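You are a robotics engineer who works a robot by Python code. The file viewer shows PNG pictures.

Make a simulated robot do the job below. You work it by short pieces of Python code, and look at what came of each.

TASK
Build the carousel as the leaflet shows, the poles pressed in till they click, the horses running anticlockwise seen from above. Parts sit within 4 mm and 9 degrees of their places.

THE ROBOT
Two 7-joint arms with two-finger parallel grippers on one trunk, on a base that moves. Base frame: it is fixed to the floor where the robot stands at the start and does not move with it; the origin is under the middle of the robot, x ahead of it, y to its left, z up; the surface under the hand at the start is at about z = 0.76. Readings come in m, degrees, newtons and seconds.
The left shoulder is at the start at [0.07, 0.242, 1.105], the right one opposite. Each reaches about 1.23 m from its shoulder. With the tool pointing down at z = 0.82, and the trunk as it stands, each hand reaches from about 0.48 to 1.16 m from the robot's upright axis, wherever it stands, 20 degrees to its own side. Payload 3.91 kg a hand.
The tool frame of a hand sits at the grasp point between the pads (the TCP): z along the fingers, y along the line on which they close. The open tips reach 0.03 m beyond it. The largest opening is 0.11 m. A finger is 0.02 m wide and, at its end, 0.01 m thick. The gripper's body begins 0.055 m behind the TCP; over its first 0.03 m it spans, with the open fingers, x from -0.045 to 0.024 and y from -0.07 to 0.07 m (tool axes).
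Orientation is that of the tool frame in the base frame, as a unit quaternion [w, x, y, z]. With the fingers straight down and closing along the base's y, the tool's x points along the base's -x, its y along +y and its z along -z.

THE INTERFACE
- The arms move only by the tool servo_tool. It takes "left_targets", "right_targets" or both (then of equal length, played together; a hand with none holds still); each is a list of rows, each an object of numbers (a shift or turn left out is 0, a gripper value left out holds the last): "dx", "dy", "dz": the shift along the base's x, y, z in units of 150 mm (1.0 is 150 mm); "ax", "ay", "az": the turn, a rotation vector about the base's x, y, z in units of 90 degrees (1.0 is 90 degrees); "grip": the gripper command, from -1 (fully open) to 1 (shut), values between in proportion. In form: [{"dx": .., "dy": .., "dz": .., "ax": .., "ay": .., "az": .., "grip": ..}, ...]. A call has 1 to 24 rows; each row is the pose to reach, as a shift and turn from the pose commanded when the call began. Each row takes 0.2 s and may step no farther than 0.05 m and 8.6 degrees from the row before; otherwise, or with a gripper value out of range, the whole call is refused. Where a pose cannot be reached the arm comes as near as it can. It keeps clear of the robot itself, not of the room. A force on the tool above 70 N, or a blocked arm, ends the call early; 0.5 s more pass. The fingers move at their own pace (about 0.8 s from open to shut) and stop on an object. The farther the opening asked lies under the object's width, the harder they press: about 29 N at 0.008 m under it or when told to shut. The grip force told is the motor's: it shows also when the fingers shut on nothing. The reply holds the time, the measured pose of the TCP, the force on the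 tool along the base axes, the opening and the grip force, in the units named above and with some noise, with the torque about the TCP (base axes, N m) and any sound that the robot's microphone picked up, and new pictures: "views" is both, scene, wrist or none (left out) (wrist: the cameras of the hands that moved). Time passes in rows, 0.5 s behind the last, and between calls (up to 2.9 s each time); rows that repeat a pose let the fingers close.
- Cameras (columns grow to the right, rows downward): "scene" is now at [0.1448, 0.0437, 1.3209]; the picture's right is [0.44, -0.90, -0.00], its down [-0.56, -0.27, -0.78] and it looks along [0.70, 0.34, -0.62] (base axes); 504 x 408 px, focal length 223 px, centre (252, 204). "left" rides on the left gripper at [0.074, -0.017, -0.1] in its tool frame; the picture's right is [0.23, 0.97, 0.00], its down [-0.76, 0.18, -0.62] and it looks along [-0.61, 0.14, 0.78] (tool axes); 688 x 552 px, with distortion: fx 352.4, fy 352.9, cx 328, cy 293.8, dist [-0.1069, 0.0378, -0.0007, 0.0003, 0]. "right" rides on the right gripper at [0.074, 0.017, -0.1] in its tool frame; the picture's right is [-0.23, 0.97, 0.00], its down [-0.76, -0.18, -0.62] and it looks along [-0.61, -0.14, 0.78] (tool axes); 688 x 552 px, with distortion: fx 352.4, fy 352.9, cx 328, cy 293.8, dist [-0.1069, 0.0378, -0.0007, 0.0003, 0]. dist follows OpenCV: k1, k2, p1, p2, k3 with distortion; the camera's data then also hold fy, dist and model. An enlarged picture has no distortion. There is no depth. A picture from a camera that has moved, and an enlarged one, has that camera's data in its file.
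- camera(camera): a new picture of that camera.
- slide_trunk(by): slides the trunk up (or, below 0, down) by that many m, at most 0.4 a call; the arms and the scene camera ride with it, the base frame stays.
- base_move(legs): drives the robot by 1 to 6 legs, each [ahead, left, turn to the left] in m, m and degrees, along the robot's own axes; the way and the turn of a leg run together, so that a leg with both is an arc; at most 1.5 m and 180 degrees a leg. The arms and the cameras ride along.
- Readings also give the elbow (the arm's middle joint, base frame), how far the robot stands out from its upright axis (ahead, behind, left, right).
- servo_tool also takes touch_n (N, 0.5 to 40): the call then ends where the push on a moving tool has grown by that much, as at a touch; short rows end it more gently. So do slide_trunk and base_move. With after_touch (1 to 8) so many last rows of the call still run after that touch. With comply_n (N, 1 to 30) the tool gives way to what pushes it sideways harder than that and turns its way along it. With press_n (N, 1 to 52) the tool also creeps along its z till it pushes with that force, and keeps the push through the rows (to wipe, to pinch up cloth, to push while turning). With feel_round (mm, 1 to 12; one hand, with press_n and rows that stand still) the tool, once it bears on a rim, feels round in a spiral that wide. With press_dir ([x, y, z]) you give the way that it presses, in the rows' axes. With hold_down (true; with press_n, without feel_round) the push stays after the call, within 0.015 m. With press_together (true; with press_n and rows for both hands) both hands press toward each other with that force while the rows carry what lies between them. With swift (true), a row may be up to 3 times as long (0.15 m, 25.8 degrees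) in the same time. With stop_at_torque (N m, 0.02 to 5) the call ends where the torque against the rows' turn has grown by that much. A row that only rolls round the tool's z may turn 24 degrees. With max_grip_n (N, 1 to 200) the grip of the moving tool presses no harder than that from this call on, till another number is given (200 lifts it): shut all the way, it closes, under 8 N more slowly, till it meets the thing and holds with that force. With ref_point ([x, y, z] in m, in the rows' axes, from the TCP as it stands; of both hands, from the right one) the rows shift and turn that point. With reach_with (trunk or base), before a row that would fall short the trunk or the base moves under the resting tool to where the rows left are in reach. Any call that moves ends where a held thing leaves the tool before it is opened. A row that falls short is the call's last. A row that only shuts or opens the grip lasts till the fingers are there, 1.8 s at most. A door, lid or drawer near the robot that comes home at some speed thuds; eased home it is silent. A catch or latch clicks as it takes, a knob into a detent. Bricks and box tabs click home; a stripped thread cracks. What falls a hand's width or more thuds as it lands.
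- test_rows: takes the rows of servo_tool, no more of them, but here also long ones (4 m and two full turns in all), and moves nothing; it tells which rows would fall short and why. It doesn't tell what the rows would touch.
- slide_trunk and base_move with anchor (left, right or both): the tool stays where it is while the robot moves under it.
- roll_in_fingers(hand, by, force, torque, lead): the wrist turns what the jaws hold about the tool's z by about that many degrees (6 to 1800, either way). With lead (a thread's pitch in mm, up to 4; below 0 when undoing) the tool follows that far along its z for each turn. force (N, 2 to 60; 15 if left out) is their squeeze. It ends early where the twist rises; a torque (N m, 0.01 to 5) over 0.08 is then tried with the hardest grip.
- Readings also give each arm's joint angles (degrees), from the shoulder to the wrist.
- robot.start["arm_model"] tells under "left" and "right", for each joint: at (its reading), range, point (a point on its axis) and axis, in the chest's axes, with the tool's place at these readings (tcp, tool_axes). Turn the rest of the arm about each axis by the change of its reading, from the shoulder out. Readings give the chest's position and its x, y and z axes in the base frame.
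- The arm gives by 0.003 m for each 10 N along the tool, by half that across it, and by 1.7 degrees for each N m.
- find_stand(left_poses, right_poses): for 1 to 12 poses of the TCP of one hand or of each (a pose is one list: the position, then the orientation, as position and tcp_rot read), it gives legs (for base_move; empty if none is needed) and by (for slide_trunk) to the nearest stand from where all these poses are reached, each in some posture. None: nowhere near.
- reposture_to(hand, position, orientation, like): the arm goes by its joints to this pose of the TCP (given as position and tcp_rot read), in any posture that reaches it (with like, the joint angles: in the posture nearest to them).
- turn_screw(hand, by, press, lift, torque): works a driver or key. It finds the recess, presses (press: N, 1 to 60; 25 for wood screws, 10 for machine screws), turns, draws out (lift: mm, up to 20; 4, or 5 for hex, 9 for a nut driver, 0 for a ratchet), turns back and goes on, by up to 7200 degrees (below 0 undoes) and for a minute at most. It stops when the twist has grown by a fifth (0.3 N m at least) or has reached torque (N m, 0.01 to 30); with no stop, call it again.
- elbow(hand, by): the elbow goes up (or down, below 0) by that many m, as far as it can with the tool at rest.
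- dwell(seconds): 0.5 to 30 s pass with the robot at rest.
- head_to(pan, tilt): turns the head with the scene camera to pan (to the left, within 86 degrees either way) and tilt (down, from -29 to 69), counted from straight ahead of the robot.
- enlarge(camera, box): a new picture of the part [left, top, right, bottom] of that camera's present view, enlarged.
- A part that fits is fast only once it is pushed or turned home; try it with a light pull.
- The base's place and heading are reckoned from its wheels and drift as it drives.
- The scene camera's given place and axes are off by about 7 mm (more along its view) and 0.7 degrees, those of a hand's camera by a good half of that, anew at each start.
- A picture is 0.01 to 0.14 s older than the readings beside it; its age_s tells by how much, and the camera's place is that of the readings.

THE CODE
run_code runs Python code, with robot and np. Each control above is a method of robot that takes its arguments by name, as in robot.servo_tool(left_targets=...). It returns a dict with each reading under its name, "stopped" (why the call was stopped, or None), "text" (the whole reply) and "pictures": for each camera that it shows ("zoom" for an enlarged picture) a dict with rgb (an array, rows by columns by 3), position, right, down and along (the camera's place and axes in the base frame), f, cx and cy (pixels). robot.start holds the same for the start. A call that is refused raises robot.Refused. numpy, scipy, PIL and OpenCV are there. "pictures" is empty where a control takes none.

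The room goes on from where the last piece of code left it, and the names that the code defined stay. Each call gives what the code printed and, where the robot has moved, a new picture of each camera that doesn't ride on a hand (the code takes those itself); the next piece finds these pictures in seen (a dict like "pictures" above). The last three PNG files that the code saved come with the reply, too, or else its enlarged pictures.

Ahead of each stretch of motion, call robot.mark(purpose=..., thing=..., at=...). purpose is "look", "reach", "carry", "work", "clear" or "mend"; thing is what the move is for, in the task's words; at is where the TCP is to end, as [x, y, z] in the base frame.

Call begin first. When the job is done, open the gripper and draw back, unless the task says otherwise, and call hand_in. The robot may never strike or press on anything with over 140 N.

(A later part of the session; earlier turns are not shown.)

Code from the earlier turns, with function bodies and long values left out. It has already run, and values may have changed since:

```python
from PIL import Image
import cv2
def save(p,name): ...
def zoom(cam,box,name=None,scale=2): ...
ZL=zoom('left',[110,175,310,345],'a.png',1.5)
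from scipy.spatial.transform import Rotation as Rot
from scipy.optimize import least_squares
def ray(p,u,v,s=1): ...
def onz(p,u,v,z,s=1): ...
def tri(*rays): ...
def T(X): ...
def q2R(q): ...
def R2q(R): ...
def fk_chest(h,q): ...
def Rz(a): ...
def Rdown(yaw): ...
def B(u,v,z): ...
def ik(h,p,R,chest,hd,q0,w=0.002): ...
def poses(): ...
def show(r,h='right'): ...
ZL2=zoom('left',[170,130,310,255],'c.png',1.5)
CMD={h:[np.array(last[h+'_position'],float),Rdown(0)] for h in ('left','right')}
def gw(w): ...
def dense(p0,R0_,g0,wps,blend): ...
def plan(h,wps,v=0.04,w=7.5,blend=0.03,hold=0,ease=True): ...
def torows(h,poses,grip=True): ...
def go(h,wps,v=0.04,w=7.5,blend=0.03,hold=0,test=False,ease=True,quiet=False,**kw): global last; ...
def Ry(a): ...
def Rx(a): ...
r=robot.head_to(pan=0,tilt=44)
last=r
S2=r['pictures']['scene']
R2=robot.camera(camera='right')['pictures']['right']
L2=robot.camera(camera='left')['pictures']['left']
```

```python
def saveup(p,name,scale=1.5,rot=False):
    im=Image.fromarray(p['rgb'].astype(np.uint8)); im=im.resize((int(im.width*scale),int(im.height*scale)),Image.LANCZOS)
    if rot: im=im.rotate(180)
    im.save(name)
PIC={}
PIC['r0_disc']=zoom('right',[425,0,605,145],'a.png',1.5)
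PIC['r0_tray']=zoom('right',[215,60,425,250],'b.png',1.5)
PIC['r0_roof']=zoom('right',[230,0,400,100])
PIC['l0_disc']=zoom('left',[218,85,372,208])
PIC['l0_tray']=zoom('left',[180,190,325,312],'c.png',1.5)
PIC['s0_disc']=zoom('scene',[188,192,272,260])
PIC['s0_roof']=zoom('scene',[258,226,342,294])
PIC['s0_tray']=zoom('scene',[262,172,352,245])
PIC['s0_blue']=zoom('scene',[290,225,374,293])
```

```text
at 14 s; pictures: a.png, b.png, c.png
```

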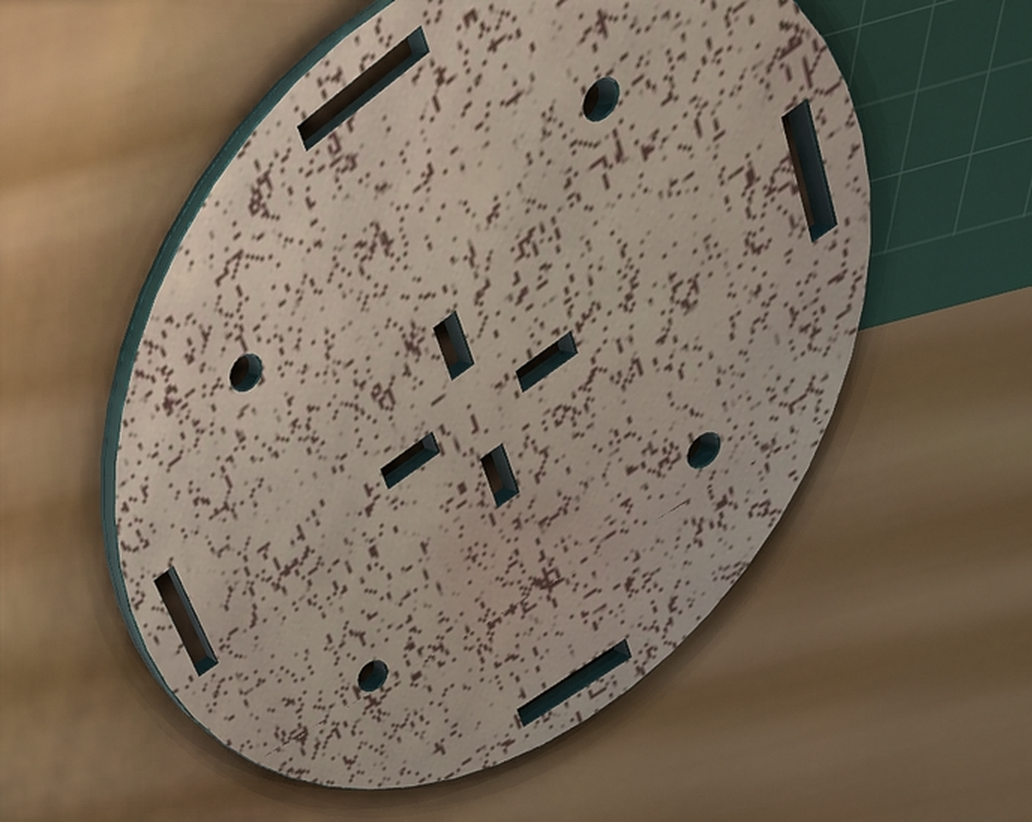

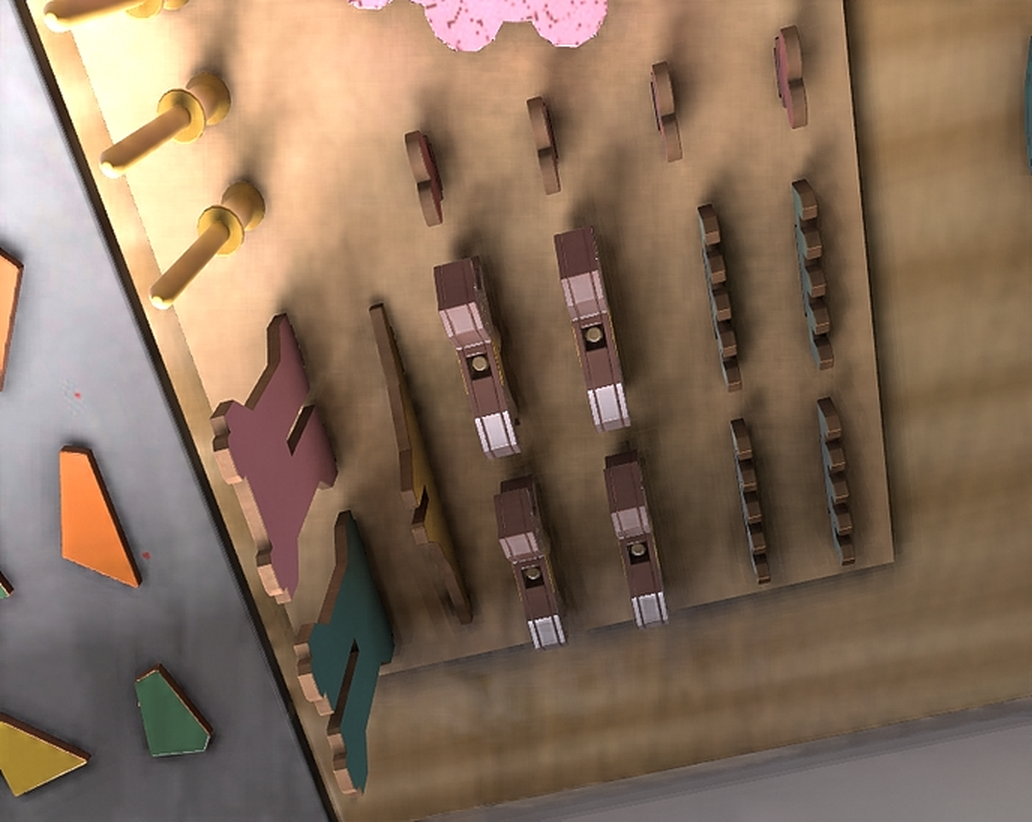

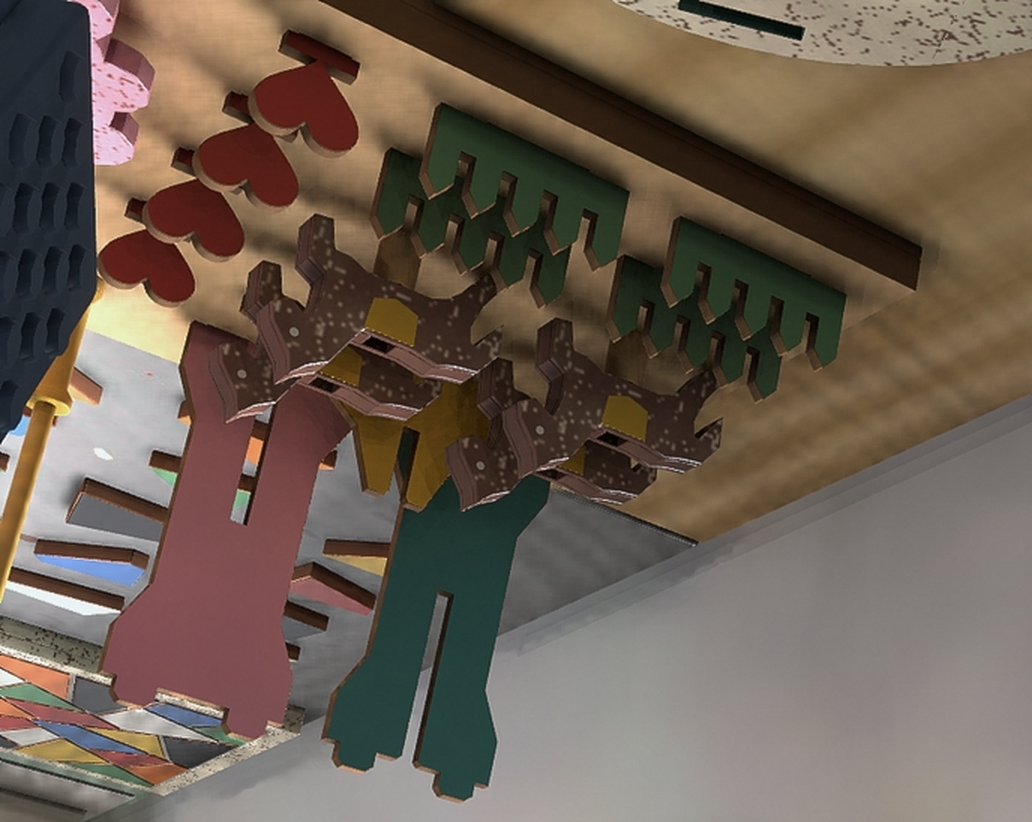

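```python
from scipy.ndimage import map_coordinates, gaussian_filter
from PIL import ImageDraw
def H(R,t): M=np.eye(4); M[:3,:3]=R; M[:3,3]=t; return M
def Hv(x): return H(Rot.from_rotvec(x[3:6]).as_matrix(),x[:3])
def vH(M): return np.r_[M[:3,3],Rot.from_matrix(M[:3,:3]).as_rotvec()]
inv=np.linalg.inv
def ap(M,X): return np.asarray(X)@M[:3,:3].T+M[:3,3]
def given(p):
    R=np.array([p['right'],p['down'],p['along']],float).T; u,s,vt=np.linalg.svd(R); return H(u@vt,np.array(p['position'],float))
def pj(p,Xc):
    Xc=np.asarray(Xc,float); x=Xc[...,0]/Xc[...,2]; y=Xc[...,1]/Xc[...,2]
    if 'dist' in p:
        k1,k2,p1,p2,k3=p['dist']; r2=x*x+y*y; k=1+k1*r2+k2*r2*r2
        x,y=x*k+2*p1*x*y+p2*(r2+2*x*x), y*k+p1*(r2+2*y*y)+2*p2*x*y
    return np.stack([p['f']*x+p['cx'],p.get('fy',p['f'])*y+p['cy']],-1)
def samp(img,uv,order=1):
    c=[uv[...,1]-0.5,uv[...,0]-0.5]
    if img.ndim==2: return map_coordinates(img,c,order=order,cval=np.nan)
    return np.stack([map_coordinates(img[...,k].astype(float),c,order=order,cval=0) for k in range(3)],-1)
TB=H(Rz(12),np.zeros(3))   # table frame -> base frame
def rect(p,Mco,xr,yr,ppm=5,name=None,grid=10,gain=1.0,gamma=1.0,marks=None):
    # Mco: object->camera ; object plane z=0 ; x to the right, y up ; ranges in mm
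    xs=(xr[0]+(np.arange(int((xr[1]-xr[0])*ppm))+.5)/ppm); ys=(yr[1]-(np.arange(int((yr[1]-yr[0])*ppm))+.5)/ppm)
    X,Y=np.meshgrid(xs,ys); P=np.stack([X,Y,0*X],-1)/1000
    im=samp(p['rgb'],pj(p,ap(Mco,P)),3); im=np.clip(255*(np.clip(im*gain,0,255)/255)**gamma,0,255).astype(np.uint8)
    I=Image.fromarray(im)
    if grid:
        d=ImageDraw.Draw(I,'RGBA')
        for x in np.arange(np.ceil(xr[0]/grid)*grid,xr[1],grid):
            d.line([((x-xr[0])*ppm,0),((x-xr[0])*ppm,I.height)],fill=(0,255,255,70)); d.text(((x-xr[0])*ppm+2,2),'%g'%x,fill=(255,255,0,255))
        for y in np.arange(np.ceil(yr[0]/grid)*grid,yr[1],grid):
            d.line([(0,(yr[1]-y)*ppm),(I.width,(yr[1]-y)*ppm)],fill=(0,255,255,70)); d.text((2,(yr[1]-y)*ppm+1),'%g'%y,fill=(255,255,0,255))
    if marks is not None:
        d=ImageDraw.Draw(I,'RGBA')
        for poly in marks: d.line([((x-xr[0])*ppm,(yr[1]-y)*ppm) for x,y in poly],fill=(255,0,255,200))
    if name: I.save(name)
    return I
def rectpts(x0,x1,y0,y1,n=1.5):
    P=[];N=[]
    for a,b,nn in [((x0,y0),(x1,y0),(0,-1)),((x1,y0),(x1,y1),(1,0)),((x1,y1),(x0,y1),(0,1)),((x0,y1),(x0,y0),(-1,0))]:
        k=n[0] if nn[0]==0 else n[1]
        for t in (np.arange(k)+1)/(k+1): P.append(np.array(a)*(1-t)+np.array(b)*t); N.append(nn)
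    return np.array(P),np.array(N,float)
def circpts(c,r,k):
    a=np.arange(k)*2*np.pi/k; N=np.stack([np.cos(a),np.sin(a)],1); return np.array(c)+r*N,N
def four(P,N):
    PP=[];NN=[]
    for k in range(4):
        R=Rz(90*k)[:2,:2]; PP.append(P@R.T); NN.append(N@R.T)
    P=np.vstack(PP); N=np.vstack(NN); return np.c_[P,0*P[:,0]]/1000,np.c_[N,0*N[:,0]]
def disc_model(d):
    rh,a,r1,r2,w,rf,Lf,wf=d
    parts=[circpts((rh/2**.5,rh/2**.5),a,20),rectpts(r1,r2,-w/2,w/2,(9,4)),rectpts(rf-wf/2,rf+wf/2,-Lf/2,Lf/2,(4,16))]
    return four(np.vstack([x[0] for x in parts]),np.vstack([x[1] for x in parts]))
def edges(p,Mco,P,N,rng,ch=0,sign=1,thr=0.25):
    # search along the normals (object units); returns pixel of edge, pixel normal, ok
    if '_g%d'%ch not in p: p['_g%d'%ch]=gaussian_filter(p['rgb'][...,ch].astype(float),0.6)
    g=p['_g%d'%ch]; ts=np.linspace(-rng,rng,41)
    uv=pj(p,ap(Mco,P[:,None]+N[:,None]*ts[None,:,None])); I=samp(g,uv)
    ok=~np.isnan(I).any(1); I=np.nan_to_num(I)
    D=sign*np.gradient(I,axis=1); j=np.clip(D.argmax(1),2,38); ii=np.arange(len(P))
    w=np.stack([np.clip(D[ii,np.clip(j+k,0,40)]-0.5*D[ii,j],0,None) for k in range(-6,7)],1)+1e-9
    jf=j+(w*np.arange(-6,7)).sum(1)/w.sum(1); t=np.interp(jf,np.arange(41),ts)
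    hi=I.max(1); lo=I.min(1); con=sign*(I[:,-8:].mean(1)-I[:,:8].mean(1))/(hi+1)
    ok&=(con>thr)&(D.argmax(1)>1)&(D.argmax(1)<39)
    e=pj(p,ap(Mco,P+N*t[:,None])); tg=np.cross([0,0,1.],N); tp=pj(p,ap(Mco,P+tg*1e-4))-pj(p,ap(Mco,P)); tp/=np.linalg.norm(tp,axis=1)[:,None]
    n=np.stack([tp[:,1],-tp[:,0]],1)
    return e,n,ok
def fit_planar(p,Mco,model,d,rngs=(0.003,0.002,0.0012,0.001),ch=0,mask=None,thr=0.25):
    P,N=model(d)
    for rng in rngs:
        e,n,ok=edges(p,Mco,P,N,rng,ch,thr=thr)
        if mask is not None: ok&=mask(P)
        f=lambda x:np.r_[((pj(p,ap(Mco@Hv(x),P[ok]))-e[ok])*n[ok]).sum(1),x[3:5]*20]
        s=least_squares(f,np.zeros(6),loss='soft_l1',f_scale=0.5,x_scale=[1e-3]*3+[1e-2]*3); Mco=Mco@Hv(s.x)
    return Mco,(e,n,ok),np.median(np.abs(s.fun))
def pnp(p,obj,uv,s=1):
    K=np.array([[p['f'],0,p['cx']],[0,p['f'],p['cy']],[0,0,1]])
    ok,rv,tv=cv2.solvePnP(np.array(obj,float),np.array(uv,float)/s,K,None,flags=cv2.SOLVEPNP_SQPNP)
    return H(cv2.Rodrigues(rv)[0],tv.ravel())
D0=np.array([80,4.3,10,26,6,98,36,6.])
hs=0.08/2**.5; HO=[(hs,hs,0),(-hs,hs,0),(-hs,-hs,0),(hs,-hs,0)]
M=pnp(PIC['r0_disc'],HO,[(703,450),(601,99),(246,372),(372,675)],1.5)
print(vH(inv(TB)@given(PIC['r0_disc'])@M))
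M2=pnp(ZL2,HO,[(763,537),(584,218),(275,363),(475,658)],1.5); print(vH(inv(TB)@given(ZL2)@M2))
rect(ZL2,M2,(-115,115),(-115,115),4.5,'a.png')
saveup(PIC['l0_disc'],'b.png'); saveup(PIC['s0_disc'],'c.png',2)
```

```text
[0.9646 0.2864 0.7677 0.0035 0.0022 0.4221]
[0.9664 0.2684 0.7612 0.0023 0.0057 0.4281]
at 14 s; pictures: a.png, b.png, c.png
```

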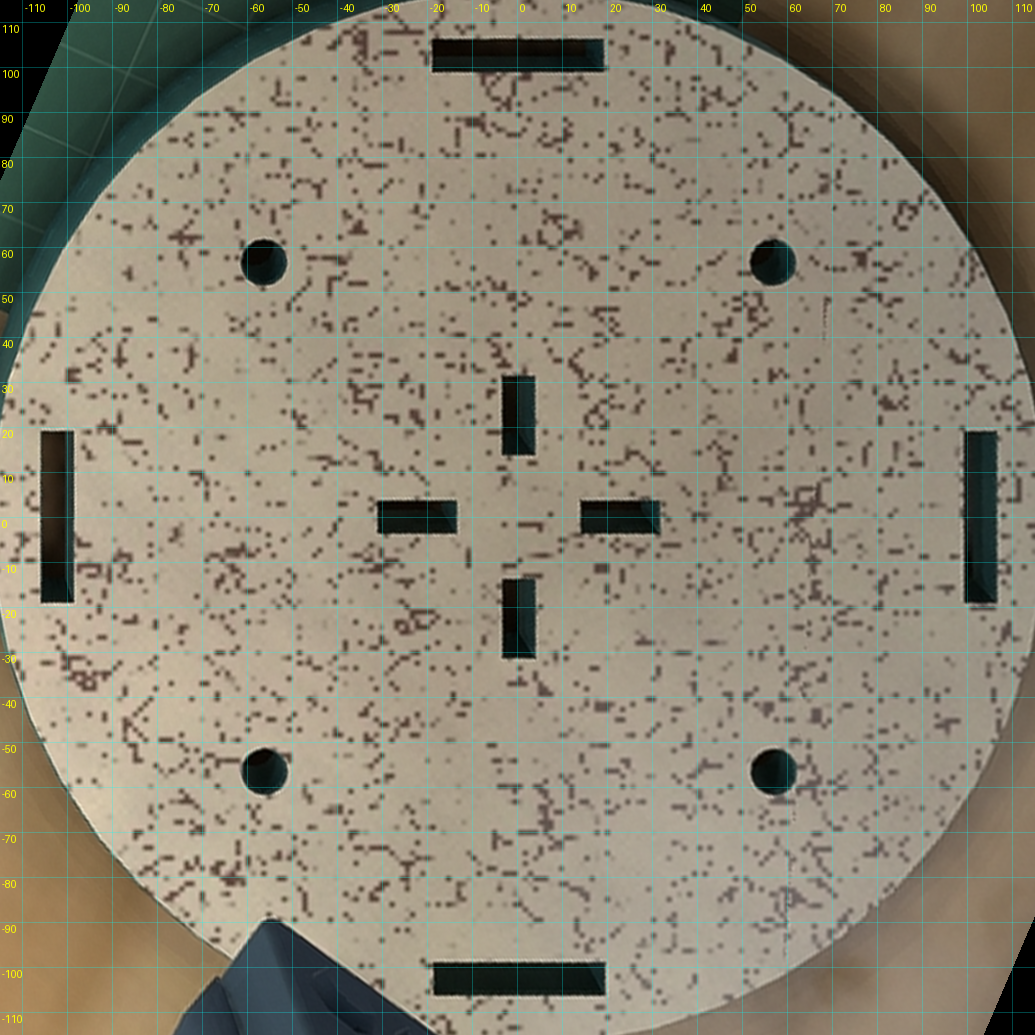

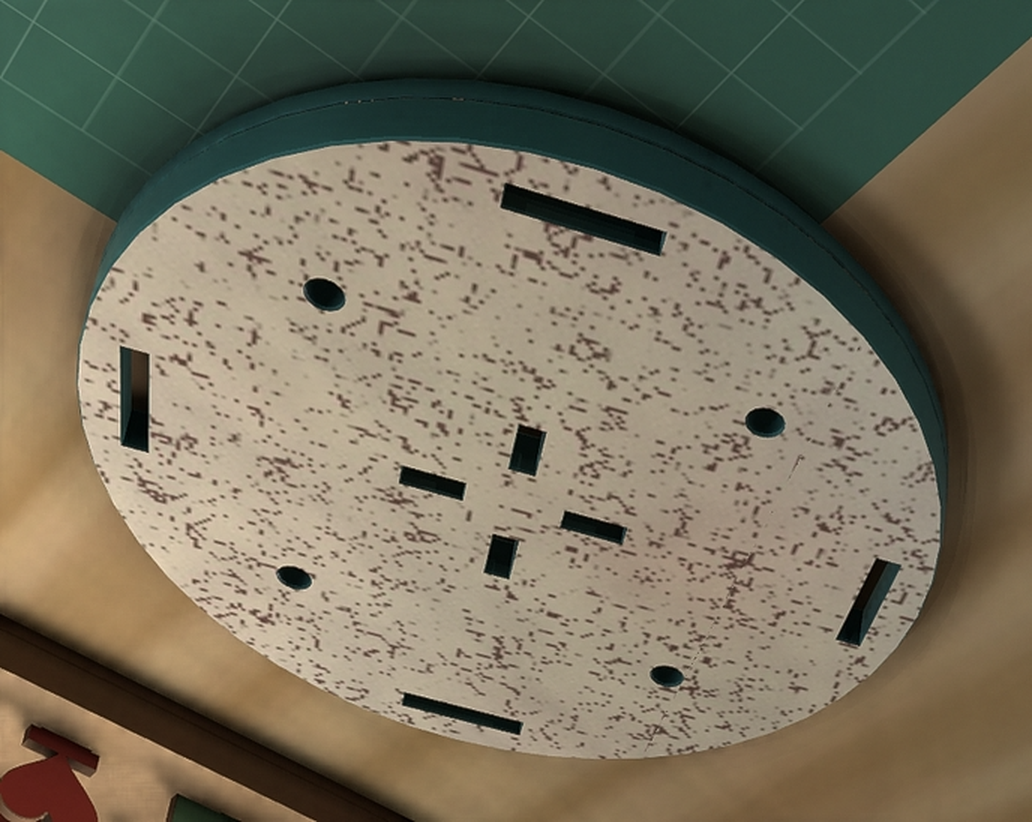

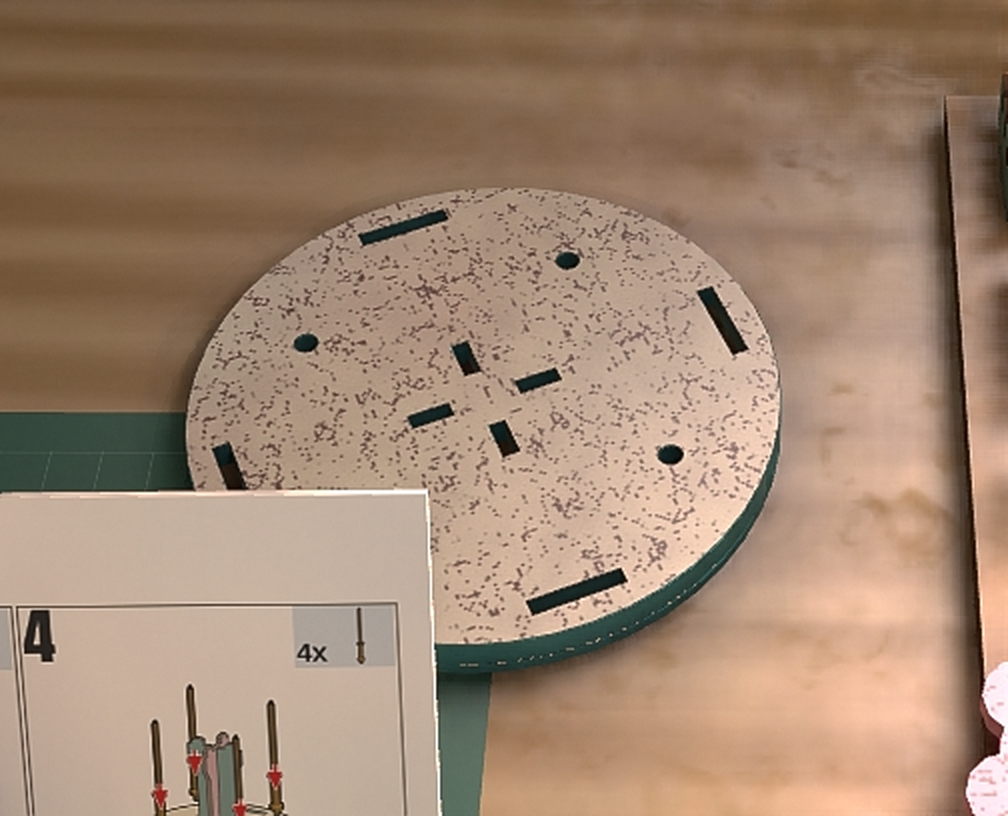

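```python
D0=np.array([78,5.0,13.5,30.5,7,100,37,7.]); k=78/80
def sc(M,k): M=M.copy(); M[:3,3]*=k; return M
hs=0.078/2**.5; HO=[(hs,hs,0),(-hs,hs,0),(-hs,-hs,0),(hs,-hs,0)]
init={'r0_disc':sc(M,k),'ZL2':sc(M2,k)}
PIC['ZL2']=ZL2; PIC['ZL']=ZL
init['l0_disc']=pnp(PIC['l0_disc'],HO,[(765,422),(324,294),(294,577),(667,676)],1.5)
init['s0_disc']=pnp(PIC['s0_disc'],[HO[0],HO[2],HO[3],(0.1,0,0),(0,-0.1,0),(-0.1,0,0)],[(305,342),(671,454),(567,260),(403,227),(723,320),(576,591)],2)
init['ZL']=pnp(ZL,[HO[0],HO[1],HO[3],(0.1,0,0),(0,0.1,0)],[(747,561),(537,266),(455,666),(674,710),(783,370)],1.5)
FIT={}
for n in init:
    FIT[n]=fit_planar(PIC[n],init[n],disc_model,D0); print(n,vH(inv(TB)@given(PIC[n])@FIT[n][0]),FIT[n][1][2].sum(),FIT[n][2])
names=['r0_disc','ZL2','l0_disc','ZL']
def f(x):
    d=np.r_[78,x[:7]]; P,N=disc_model(d); o=[]
    for i,n in enumerate(names):
        Mco,(e,nn,ok),_=FIT[n]; o.append(((pj(PIC[n],ap(Mco@Hv(x[7+6*i:13+6*i]/1000),P[ok]))-e[ok])*nn[ok]).sum(1))
    return np.concatenate(o)
s=least_squares(f,np.r_[D0[1:],np.zeros(24)],loss='soft_l1',f_scale=0.4); print(s.x[:7],np.median(abs(s.fun)))
c1=inv(FIT['ZL'][0]@Hv(s.x[25:31]/1000))[:3,3]; c2=inv(FIT['ZL2'][0]@Hv(s.x[13:19]/1000))[:3,3]
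print(c2-c1,np.array(ZL2['position'])-ZL['position'])
```

```text
r0_disc [ 0.9614  0.2788  0.7862  0.0027 -0.0011  0.4227] 343 0.2556748838487694
ZL2 [0.9595 0.2729 0.7779 0.0008 0.0029 0.4289] 344 0.18554924817568932
l0_disc [0.9624 0.2786 0.7772 0.002  0.006  0.4303] 344 0.222081995010872
s0_disc [ 0.9582  0.2678  0.7848 -0.0015  0.0016  0.4172] 309 0.1373948572570279
ZL [0.9605 0.2719 0.7774 0.0004 0.0029 0.4273] 268 0.19181811829926976
[  5.0016  13.3908  30.6281   7.2355 100.0217  37.2392   7.255 ] 0.09425055182745591
[0.0011 0.0001 0.2689] [0.0003 0.001  0.2694]
at 14 s; pictures: none, as the robot has not moved
```

```python
DD=np.array([78,5.0,13.4,30.6,7.2,100,37.2,7.2])
for n in init: FIT[n]=fit_planar(PIC[n],FIT[n][0],disc_model,DD,rngs=(0.0012,0.001))
MD=TB@H(Rz(24.4),[0.962,0.279,0.780])
CAM0={c:MD@inv(FIT[c[0]+'0_disc'][0]) for c in ('right','left','scene')}
for c in CAM0: print(c,vH(inv(given(PIC[c[0]+'0_disc']))@CAM0[c]))
def rayM(p,M,u,v,s=1):
    d=M[:3,:3]@np.array([(u/s-p['cx'])/p['f'],(v/s-p['cy'])/p['f'],1]); return M[:3,3],d/np.linalg.norm(d)
def onzM(p,M,u,v,z,s=1):
    o,d=rayM(p,M,u,v,s); return o+d*(z-o[2])/d[2]
rr=lambda u,v:rayM(PIC['r0_tray'],CAM0['right'],u,v,1.5)
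ll=lambda u,v:rayM(PIC['l0_tray'],CAM0['left'],u,v,1.5)
def pt(nm,*r): X,e=tri(*r); print(nm,T(X),e); return X
pt('tray corner',rr(893,561),ll(917,289))
pt('horse1 hole',rr(594,337),ll(378,343))
pt('horse3 hole',rr(639,552),ll(611,441))
pt('horse2 hole',rr(480,366),ll(323,384))
pt('fence',rr(833,364),ll(594,266))
pt('green slot',rr(357,640),ll(452,594))
saveup(PIC['s0_tray'],'a.png',2); saveup(PIC['s0_roof'],'b.png',2)
```

```text
right [ 0.0019 -0.0022  0.0051 -0.0001 -0.0001 -0.0041]
left [ 0.0002  0.0005 -0.0022 -0.0039 -0.0032  0.0058]
scene [-0.0044  0.0012  0.0066  0.001  -0.0071 -0.0049]
tray corner [1.1369 0.0936 0.7767] [0.0003 0.0003]
horse1 hole [ 0.9927 -0.0274  0.82  ] [0.0001 0.0001]
horse3 hole [ 1.0873 -0.026   0.8216] [0.0003 0.0003]
horse2 hole [ 0.9929 -0.0768  0.8207] [0.0003 0.0003]
fence [1.0268 0.0698 0.81  ] [0.0018 0.0018]
green slot [ 1.089  -0.1573  0.8523] [0.002 0.002]
at 14 s; pictures: a.png, b.png
```

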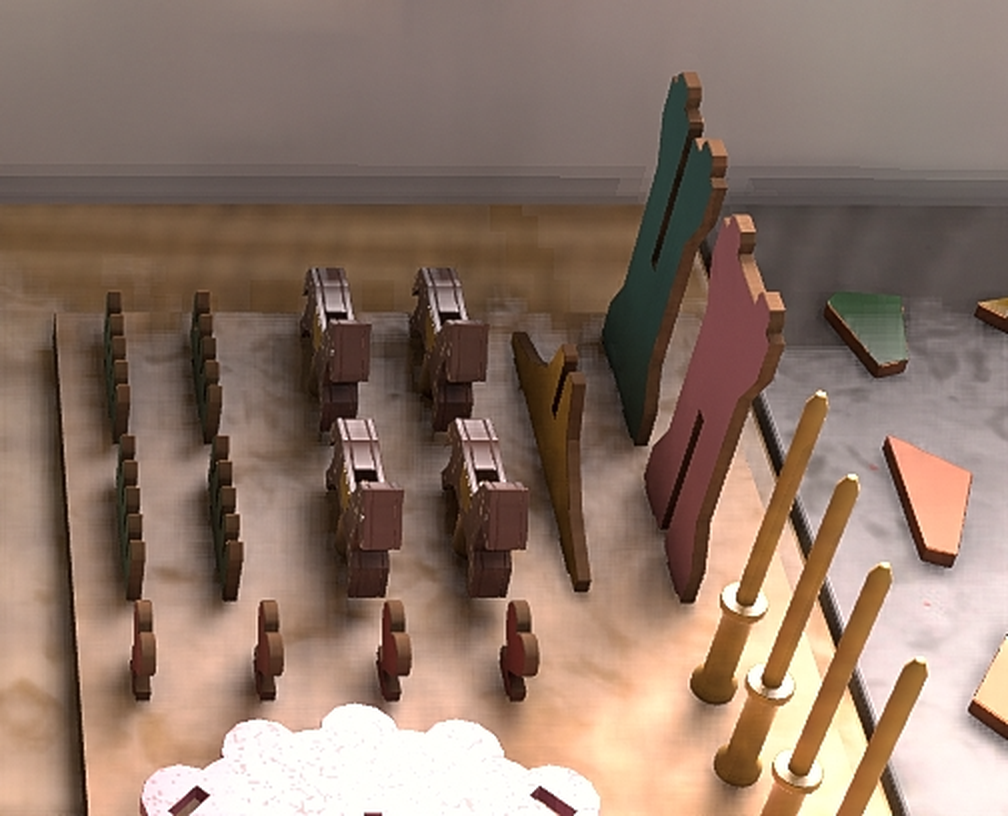

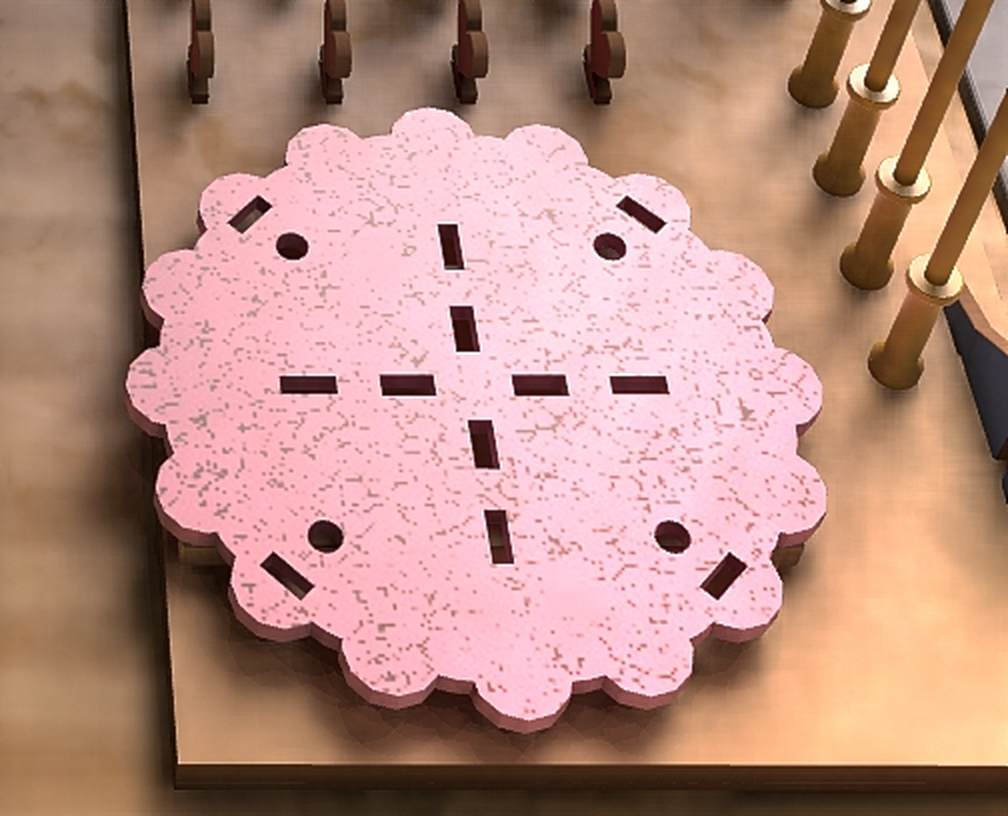

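```python
ss=lambda u,v:rayM(PIC['s0_tray'],CAM0['scene'],u,v,2)
pt('green top far tab',rr(341,772),ss(690,80),ll(456,798))
pt('green top near tab',rr(303,672),ss(715,148),ll(353,769))
pt('pink top far tab',rr(266,583),ss(741,222),ll(247,738))
pt('pink top near tab',rr(223,443),ss(774,300),ll(134,704))
pt('pole4',rr(162,301),ss(821,394)); pt('pole3',rr(111,170),ss(851,477))
pt('yellow near end',rr(376,306),ss(583,585))
pt('fence near',rr(801,185),ss(136,592))
pt('fence2 near',rr(705,208),ss(233,592))
def side(v,u0=0,z0=0): # plane v=const, x=u, y=z
    return TB@H(np.array([[1,0,0],[0,0,-1],[0,1,0.]]),[u0,v,z0])
CL=inv(CAM0['left'])
rect(PIC['l0_tray'],CL@side(-0.1595),(930,1150),(765,965),4.6,'a.png',gamma=0.6)
rect(PIC['l0_tray'],CL@side(-0.018),(940,1140),(765,865),6,'b.png',gamma=0.6)
rect(PIC['l0_tray'],CL@side(0.0745),(900,1140),(755,825),5.5,'c.png',gamma=0.6)
```

```text
green top far tab [ 1.1107 -0.1608  0.9357] [0.003  0.0011 0.0021]
green top near tab [ 1.0647 -0.1608  0.9367] [0.004  0.0017 0.0026]
pink top far tab [ 1.0233 -0.1625  0.936 ] [0.0014 0.0013 0.0003]
pink top near tab [ 0.9745 -0.1607  0.9373] [0.0047 0.0022 0.0036]
pole4 [ 0.9192 -0.162   0.946 ] [0.0007 0.0007]
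pole3 [ 0.8801 -0.1629  0.9449] [0.0004 0.0004]
yellow near end [ 0.9681 -0.119   0.7834] [0.0001 0.0001]
fence near [0.9627 0.0673 0.7833] [0.0005 0.0005]
fence2 near [0.9621 0.0271 0.7843] [0.0003 0.0003]
at 14 s; pictures: a.png, b.png, c.png
```

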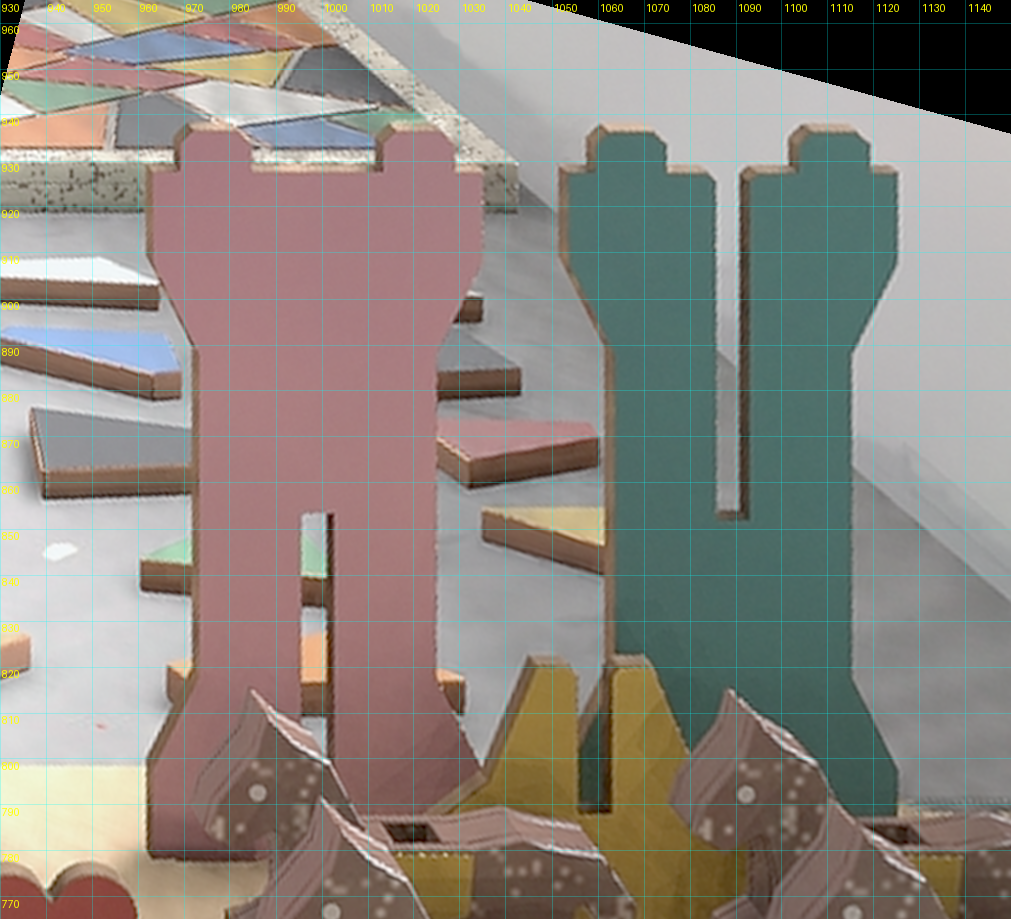

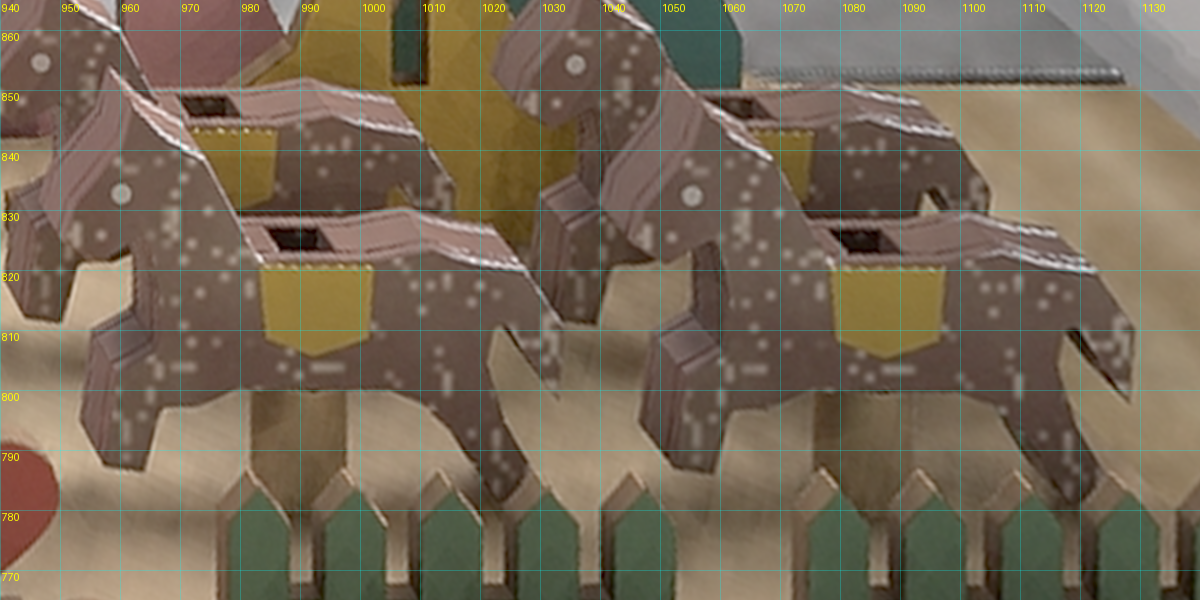

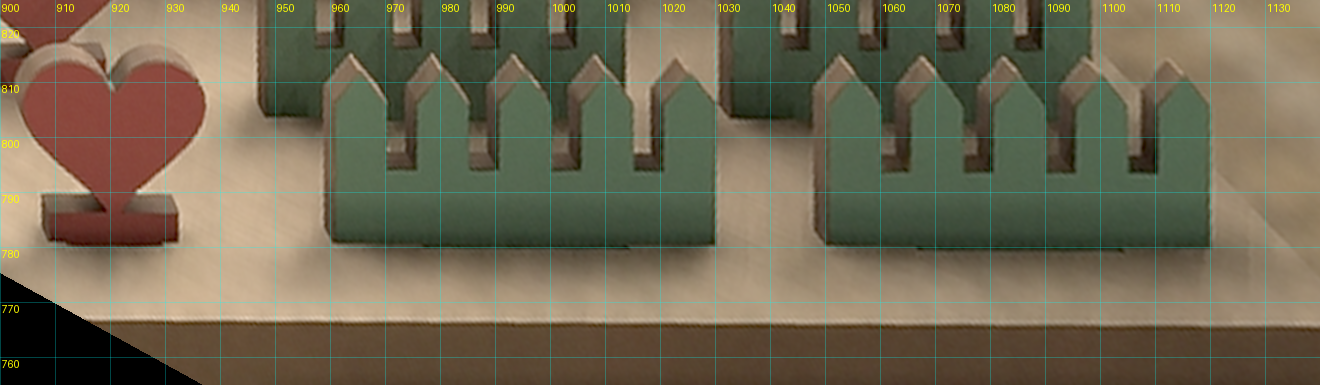

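```python
PIC['f0_a']=zoom('right',[130,225,245,317],'a.png',1.5)
PIC['f0_b']=zoom('right',[430,165,545,257],'b.png',1.5)
PIC['s0_grip']=zoom('scene',[280,0,400,115],'c.png',2)
def toolM(r,h='right'): return H(q2R(r[h+'_tcp_rot']),np.array(r[h+'_position']))
print(vH(inv(toolM(last))@given(R2)), inv(toolM(last))@given(R2))
```

```text
[ 0.0738  0.0163 -0.1014 -0.4802 -0.6014  1.7242] [[-0.2272 -0.7613 -0.6073  0.0738]
 [ 0.9739 -0.1789 -0.14    0.0163]
 [-0.0021 -0.6232  0.782  -0.1014]
 [ 0.      0.      0.      1.    ]]
at 14 s; pictures: a.png, b.png, c.png
```

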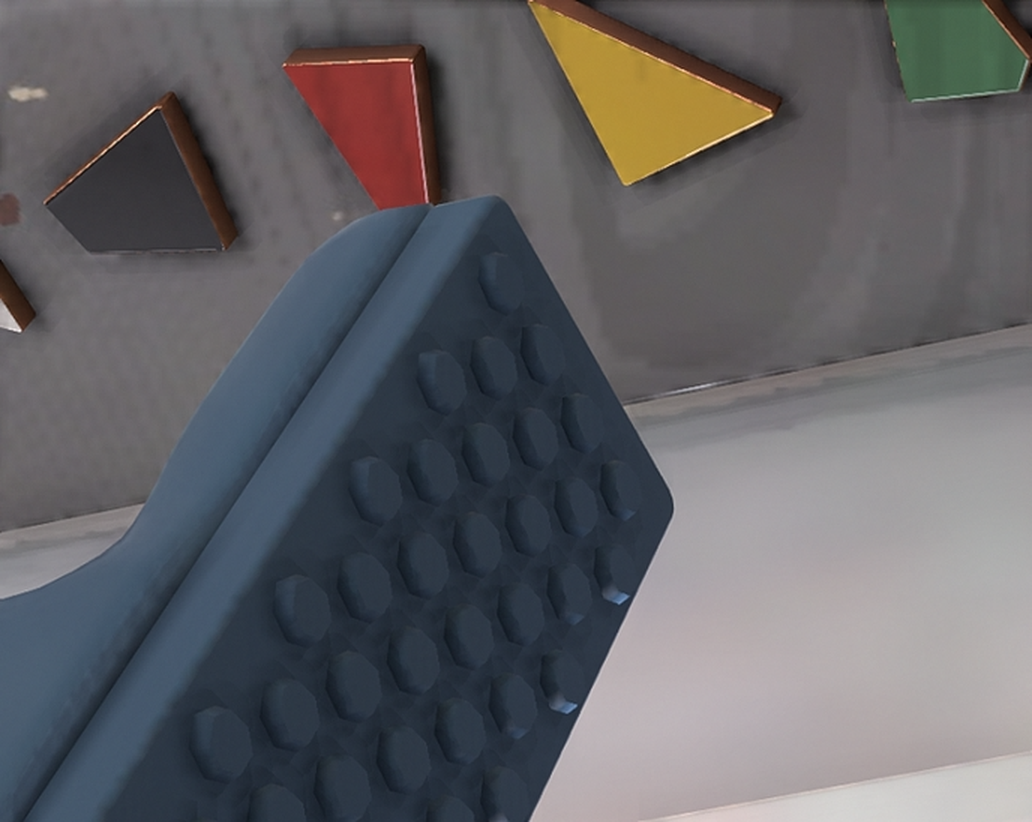

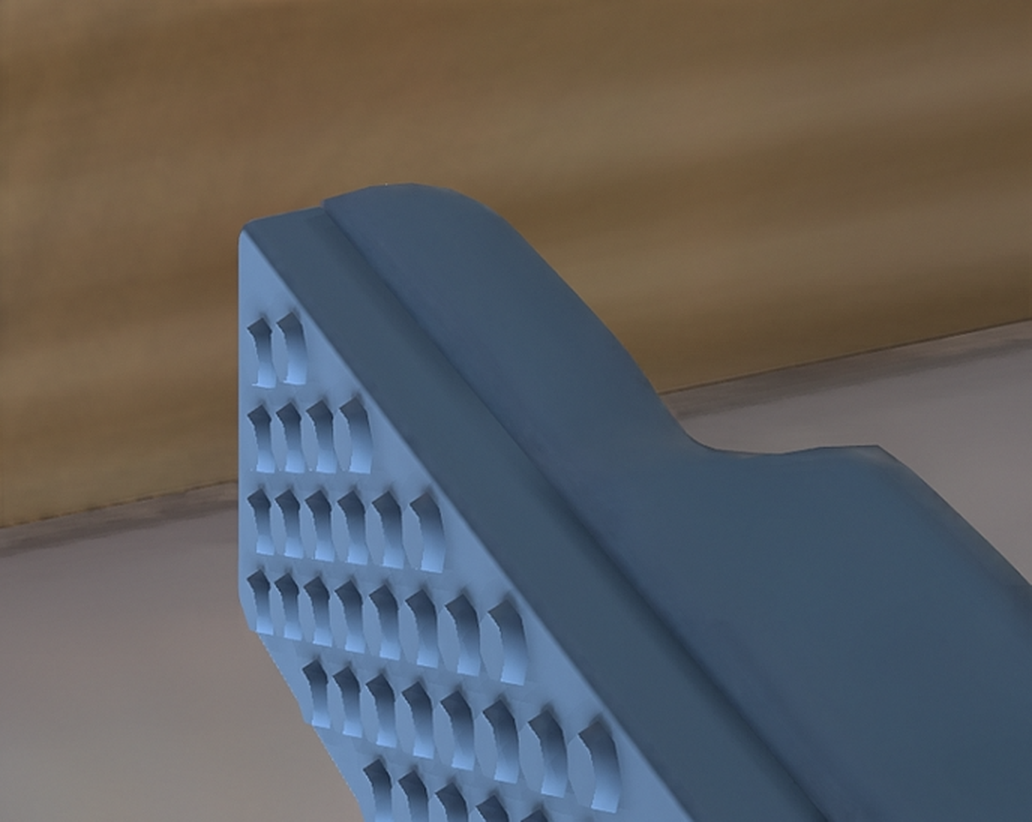

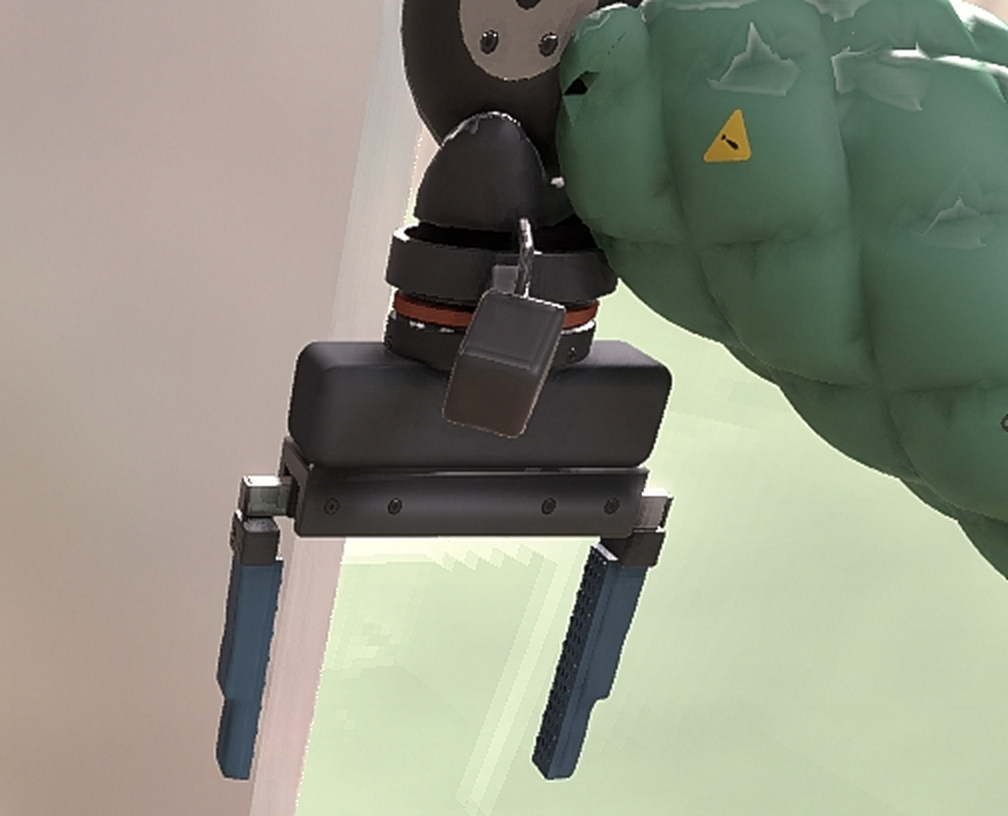

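```python
XN=H((inv(toolM(last))@given(R2))[:3,:3],[0.074,0.017,-0.1])
cor=[('f0_a',(0.01,-0.055,0.03),(503,193)),('f0_a',(-0.01,-0.055,0.03),(677,503)),('f0_b',(0.01,0.055,0.03),(240,223)),('f0_b',(-0.01,0.055,0.03),(239,608))]
def f(x):
    X=XN@Hv(np.r_[x[:3],0,0,x[3]]); o=[]
    for n,P,uv in cor:
        P=np.array(P)*[x[4],1,1]; o+=list(pj(PIC[n],ap(inv(X),P))-np.array(uv)/1.5)
    return o
s=least_squares(f,[0,0,0,0,1]); print(s.x,s.fun,(XN@Hv(np.r_[s.x[:3],0,0,s.x[3]]))[:3,3])
XR=XN@Hv(np.r_[s.x[:3],0,0,s.x[3]])
print(vH(inv(TB)@toolM(last)@XR@FIT['r0_disc'][0]))
pg=B(1.089,-0.1625,1.005)
go('right',[(pg,Rdown(12.2),0.026)],test=True)
print(ik('right',B(1.089,-0.1625,0.93),Rdown(12),np.array(last['chest position']),12.3,np.array(last['right_joint angles']))[0])
```

```text
[ 0.0037  0.0007  0.0077 -0.0042  0.9597] [-0.6949 -1.2409  0.7079  1.262   0.1497  1.3318 -0.1232 -1.3795] [ 0.068   0.0194 -0.0945]
[0.9659 0.2805 0.7784 0.0001 0.     0.426 ]
12 rows: every row is in reach
[  63.9752   34.9392  -71.7564   65.1078 -110.1572   84.0154 -151.8054]
at 14 s; pictures: scene
```

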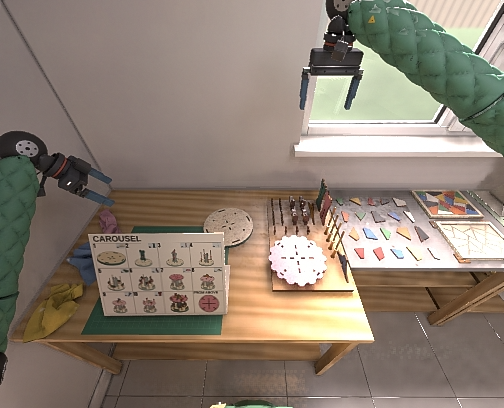

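```python
def rayR(p,M,u,v):
    o,d=ray(p,u,v); G=given(p); return M[:3,3],M[:3,:3]@G[:3,:3].T@d
X,e=tri(rayR(R2,CAM0['right'],368,291),rayR(S2,CAM0['scene'],293,146)); print('sill',T(X),e)
X,e=tri(rayR(R2,CAM0['right'],372,322),rayR(S2,CAM0['scene'],295,156)); print('sill',T(X),e)
pg=B(1.090,-0.161,0.985)
robot.mark(purpose='reach',thing='green column plate',at=B(1.091,-0.161,0.918).tolist())
r=go('right',[(pg+B(-0.02,0.01,0.06),Rdown(12),0.03),(pg,Rdown(12),0.026)],hold=1)
R3=robot.camera(camera='right')['pictures']['right']; save(R3,'a.png')
zoom('left',[180,215,325,335],'b.png',1.5)
```

```text
sill [ 1.1403 -0.0124  1.0865] [0.0098 0.0098]
sill [ 1.3337 -0.0447  0.9278] [0.0151 0.0151]
t 17.6 stop None | right T [ 1.0902 -0.1633  0.9871] F [-0.2, 0.0, -0.4] M [0.03, 0.0, 0.03] w 0.0261 g 0.1
   q [73.6, 38.2, -82.9, 69.7, -101.3, 82.3, -148.5] elbow [ 0.638 -0.39   1.255] chest [0.114, 0.1863, 1.377] out [1.01, 0.27, 0.689, 0.634]
   err mm [ 0.6 -2.2  2.1] deg [-0.11 -0.01  0.17]
   >> ["right joints allow a turn about the tool's z of: [340.0, -20.0]"]
at 18 s; pictures: scene, a.png, b.png
```

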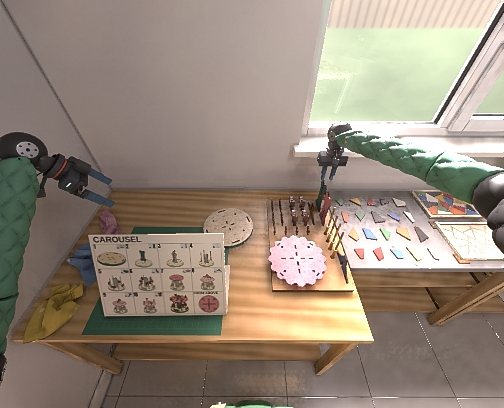

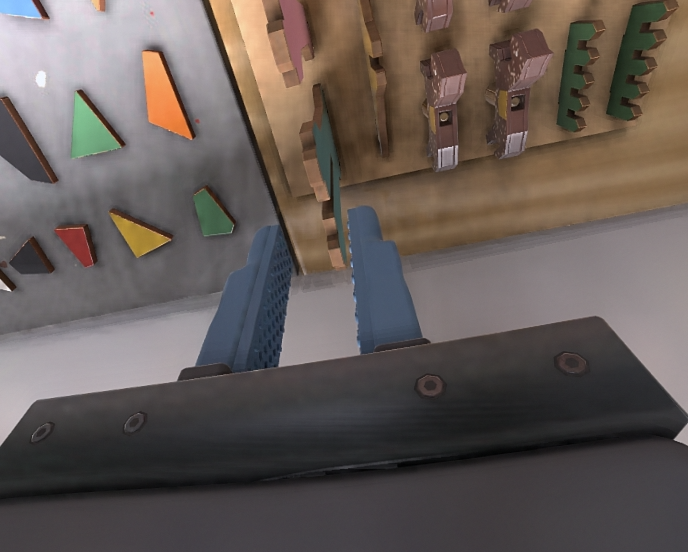

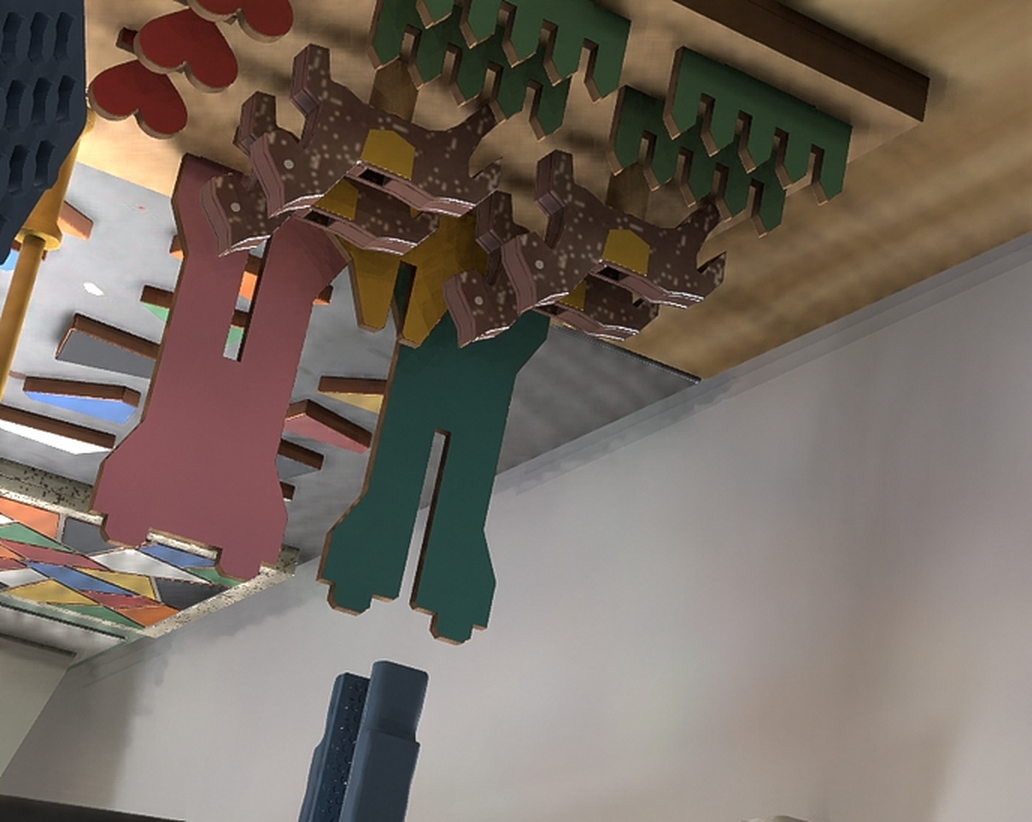

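```python
PIC['g1']=zoom('right',[240,105,440,285],'a.png',1.5)
PIC['f1']=zoom('right',[262,195,392,299],'b.png',1.5)
PIC['l1_tray']=zoom('left',[180,215,325,335])
PIC['r1_tray']=zoom('right',[360,0,688,240],'c.png',1.5)
PIC['l1_disc']=zoom('left',[218,85,372,208])
F=fit_planar(PIC['l1_disc'],FIT['l0_disc'][0],disc_model,DD); print(vH(inv(FIT['l0_disc'][0])@F[0]),F[2]); FIT['l1_disc']=F
READ1=last
```

```text
[ 0.0002 -0.     -0.0003 -0.0004 -0.0003 -0.0001] 0.11075299314733186
at 18 s; pictures: a.png, b.png, c.png
```

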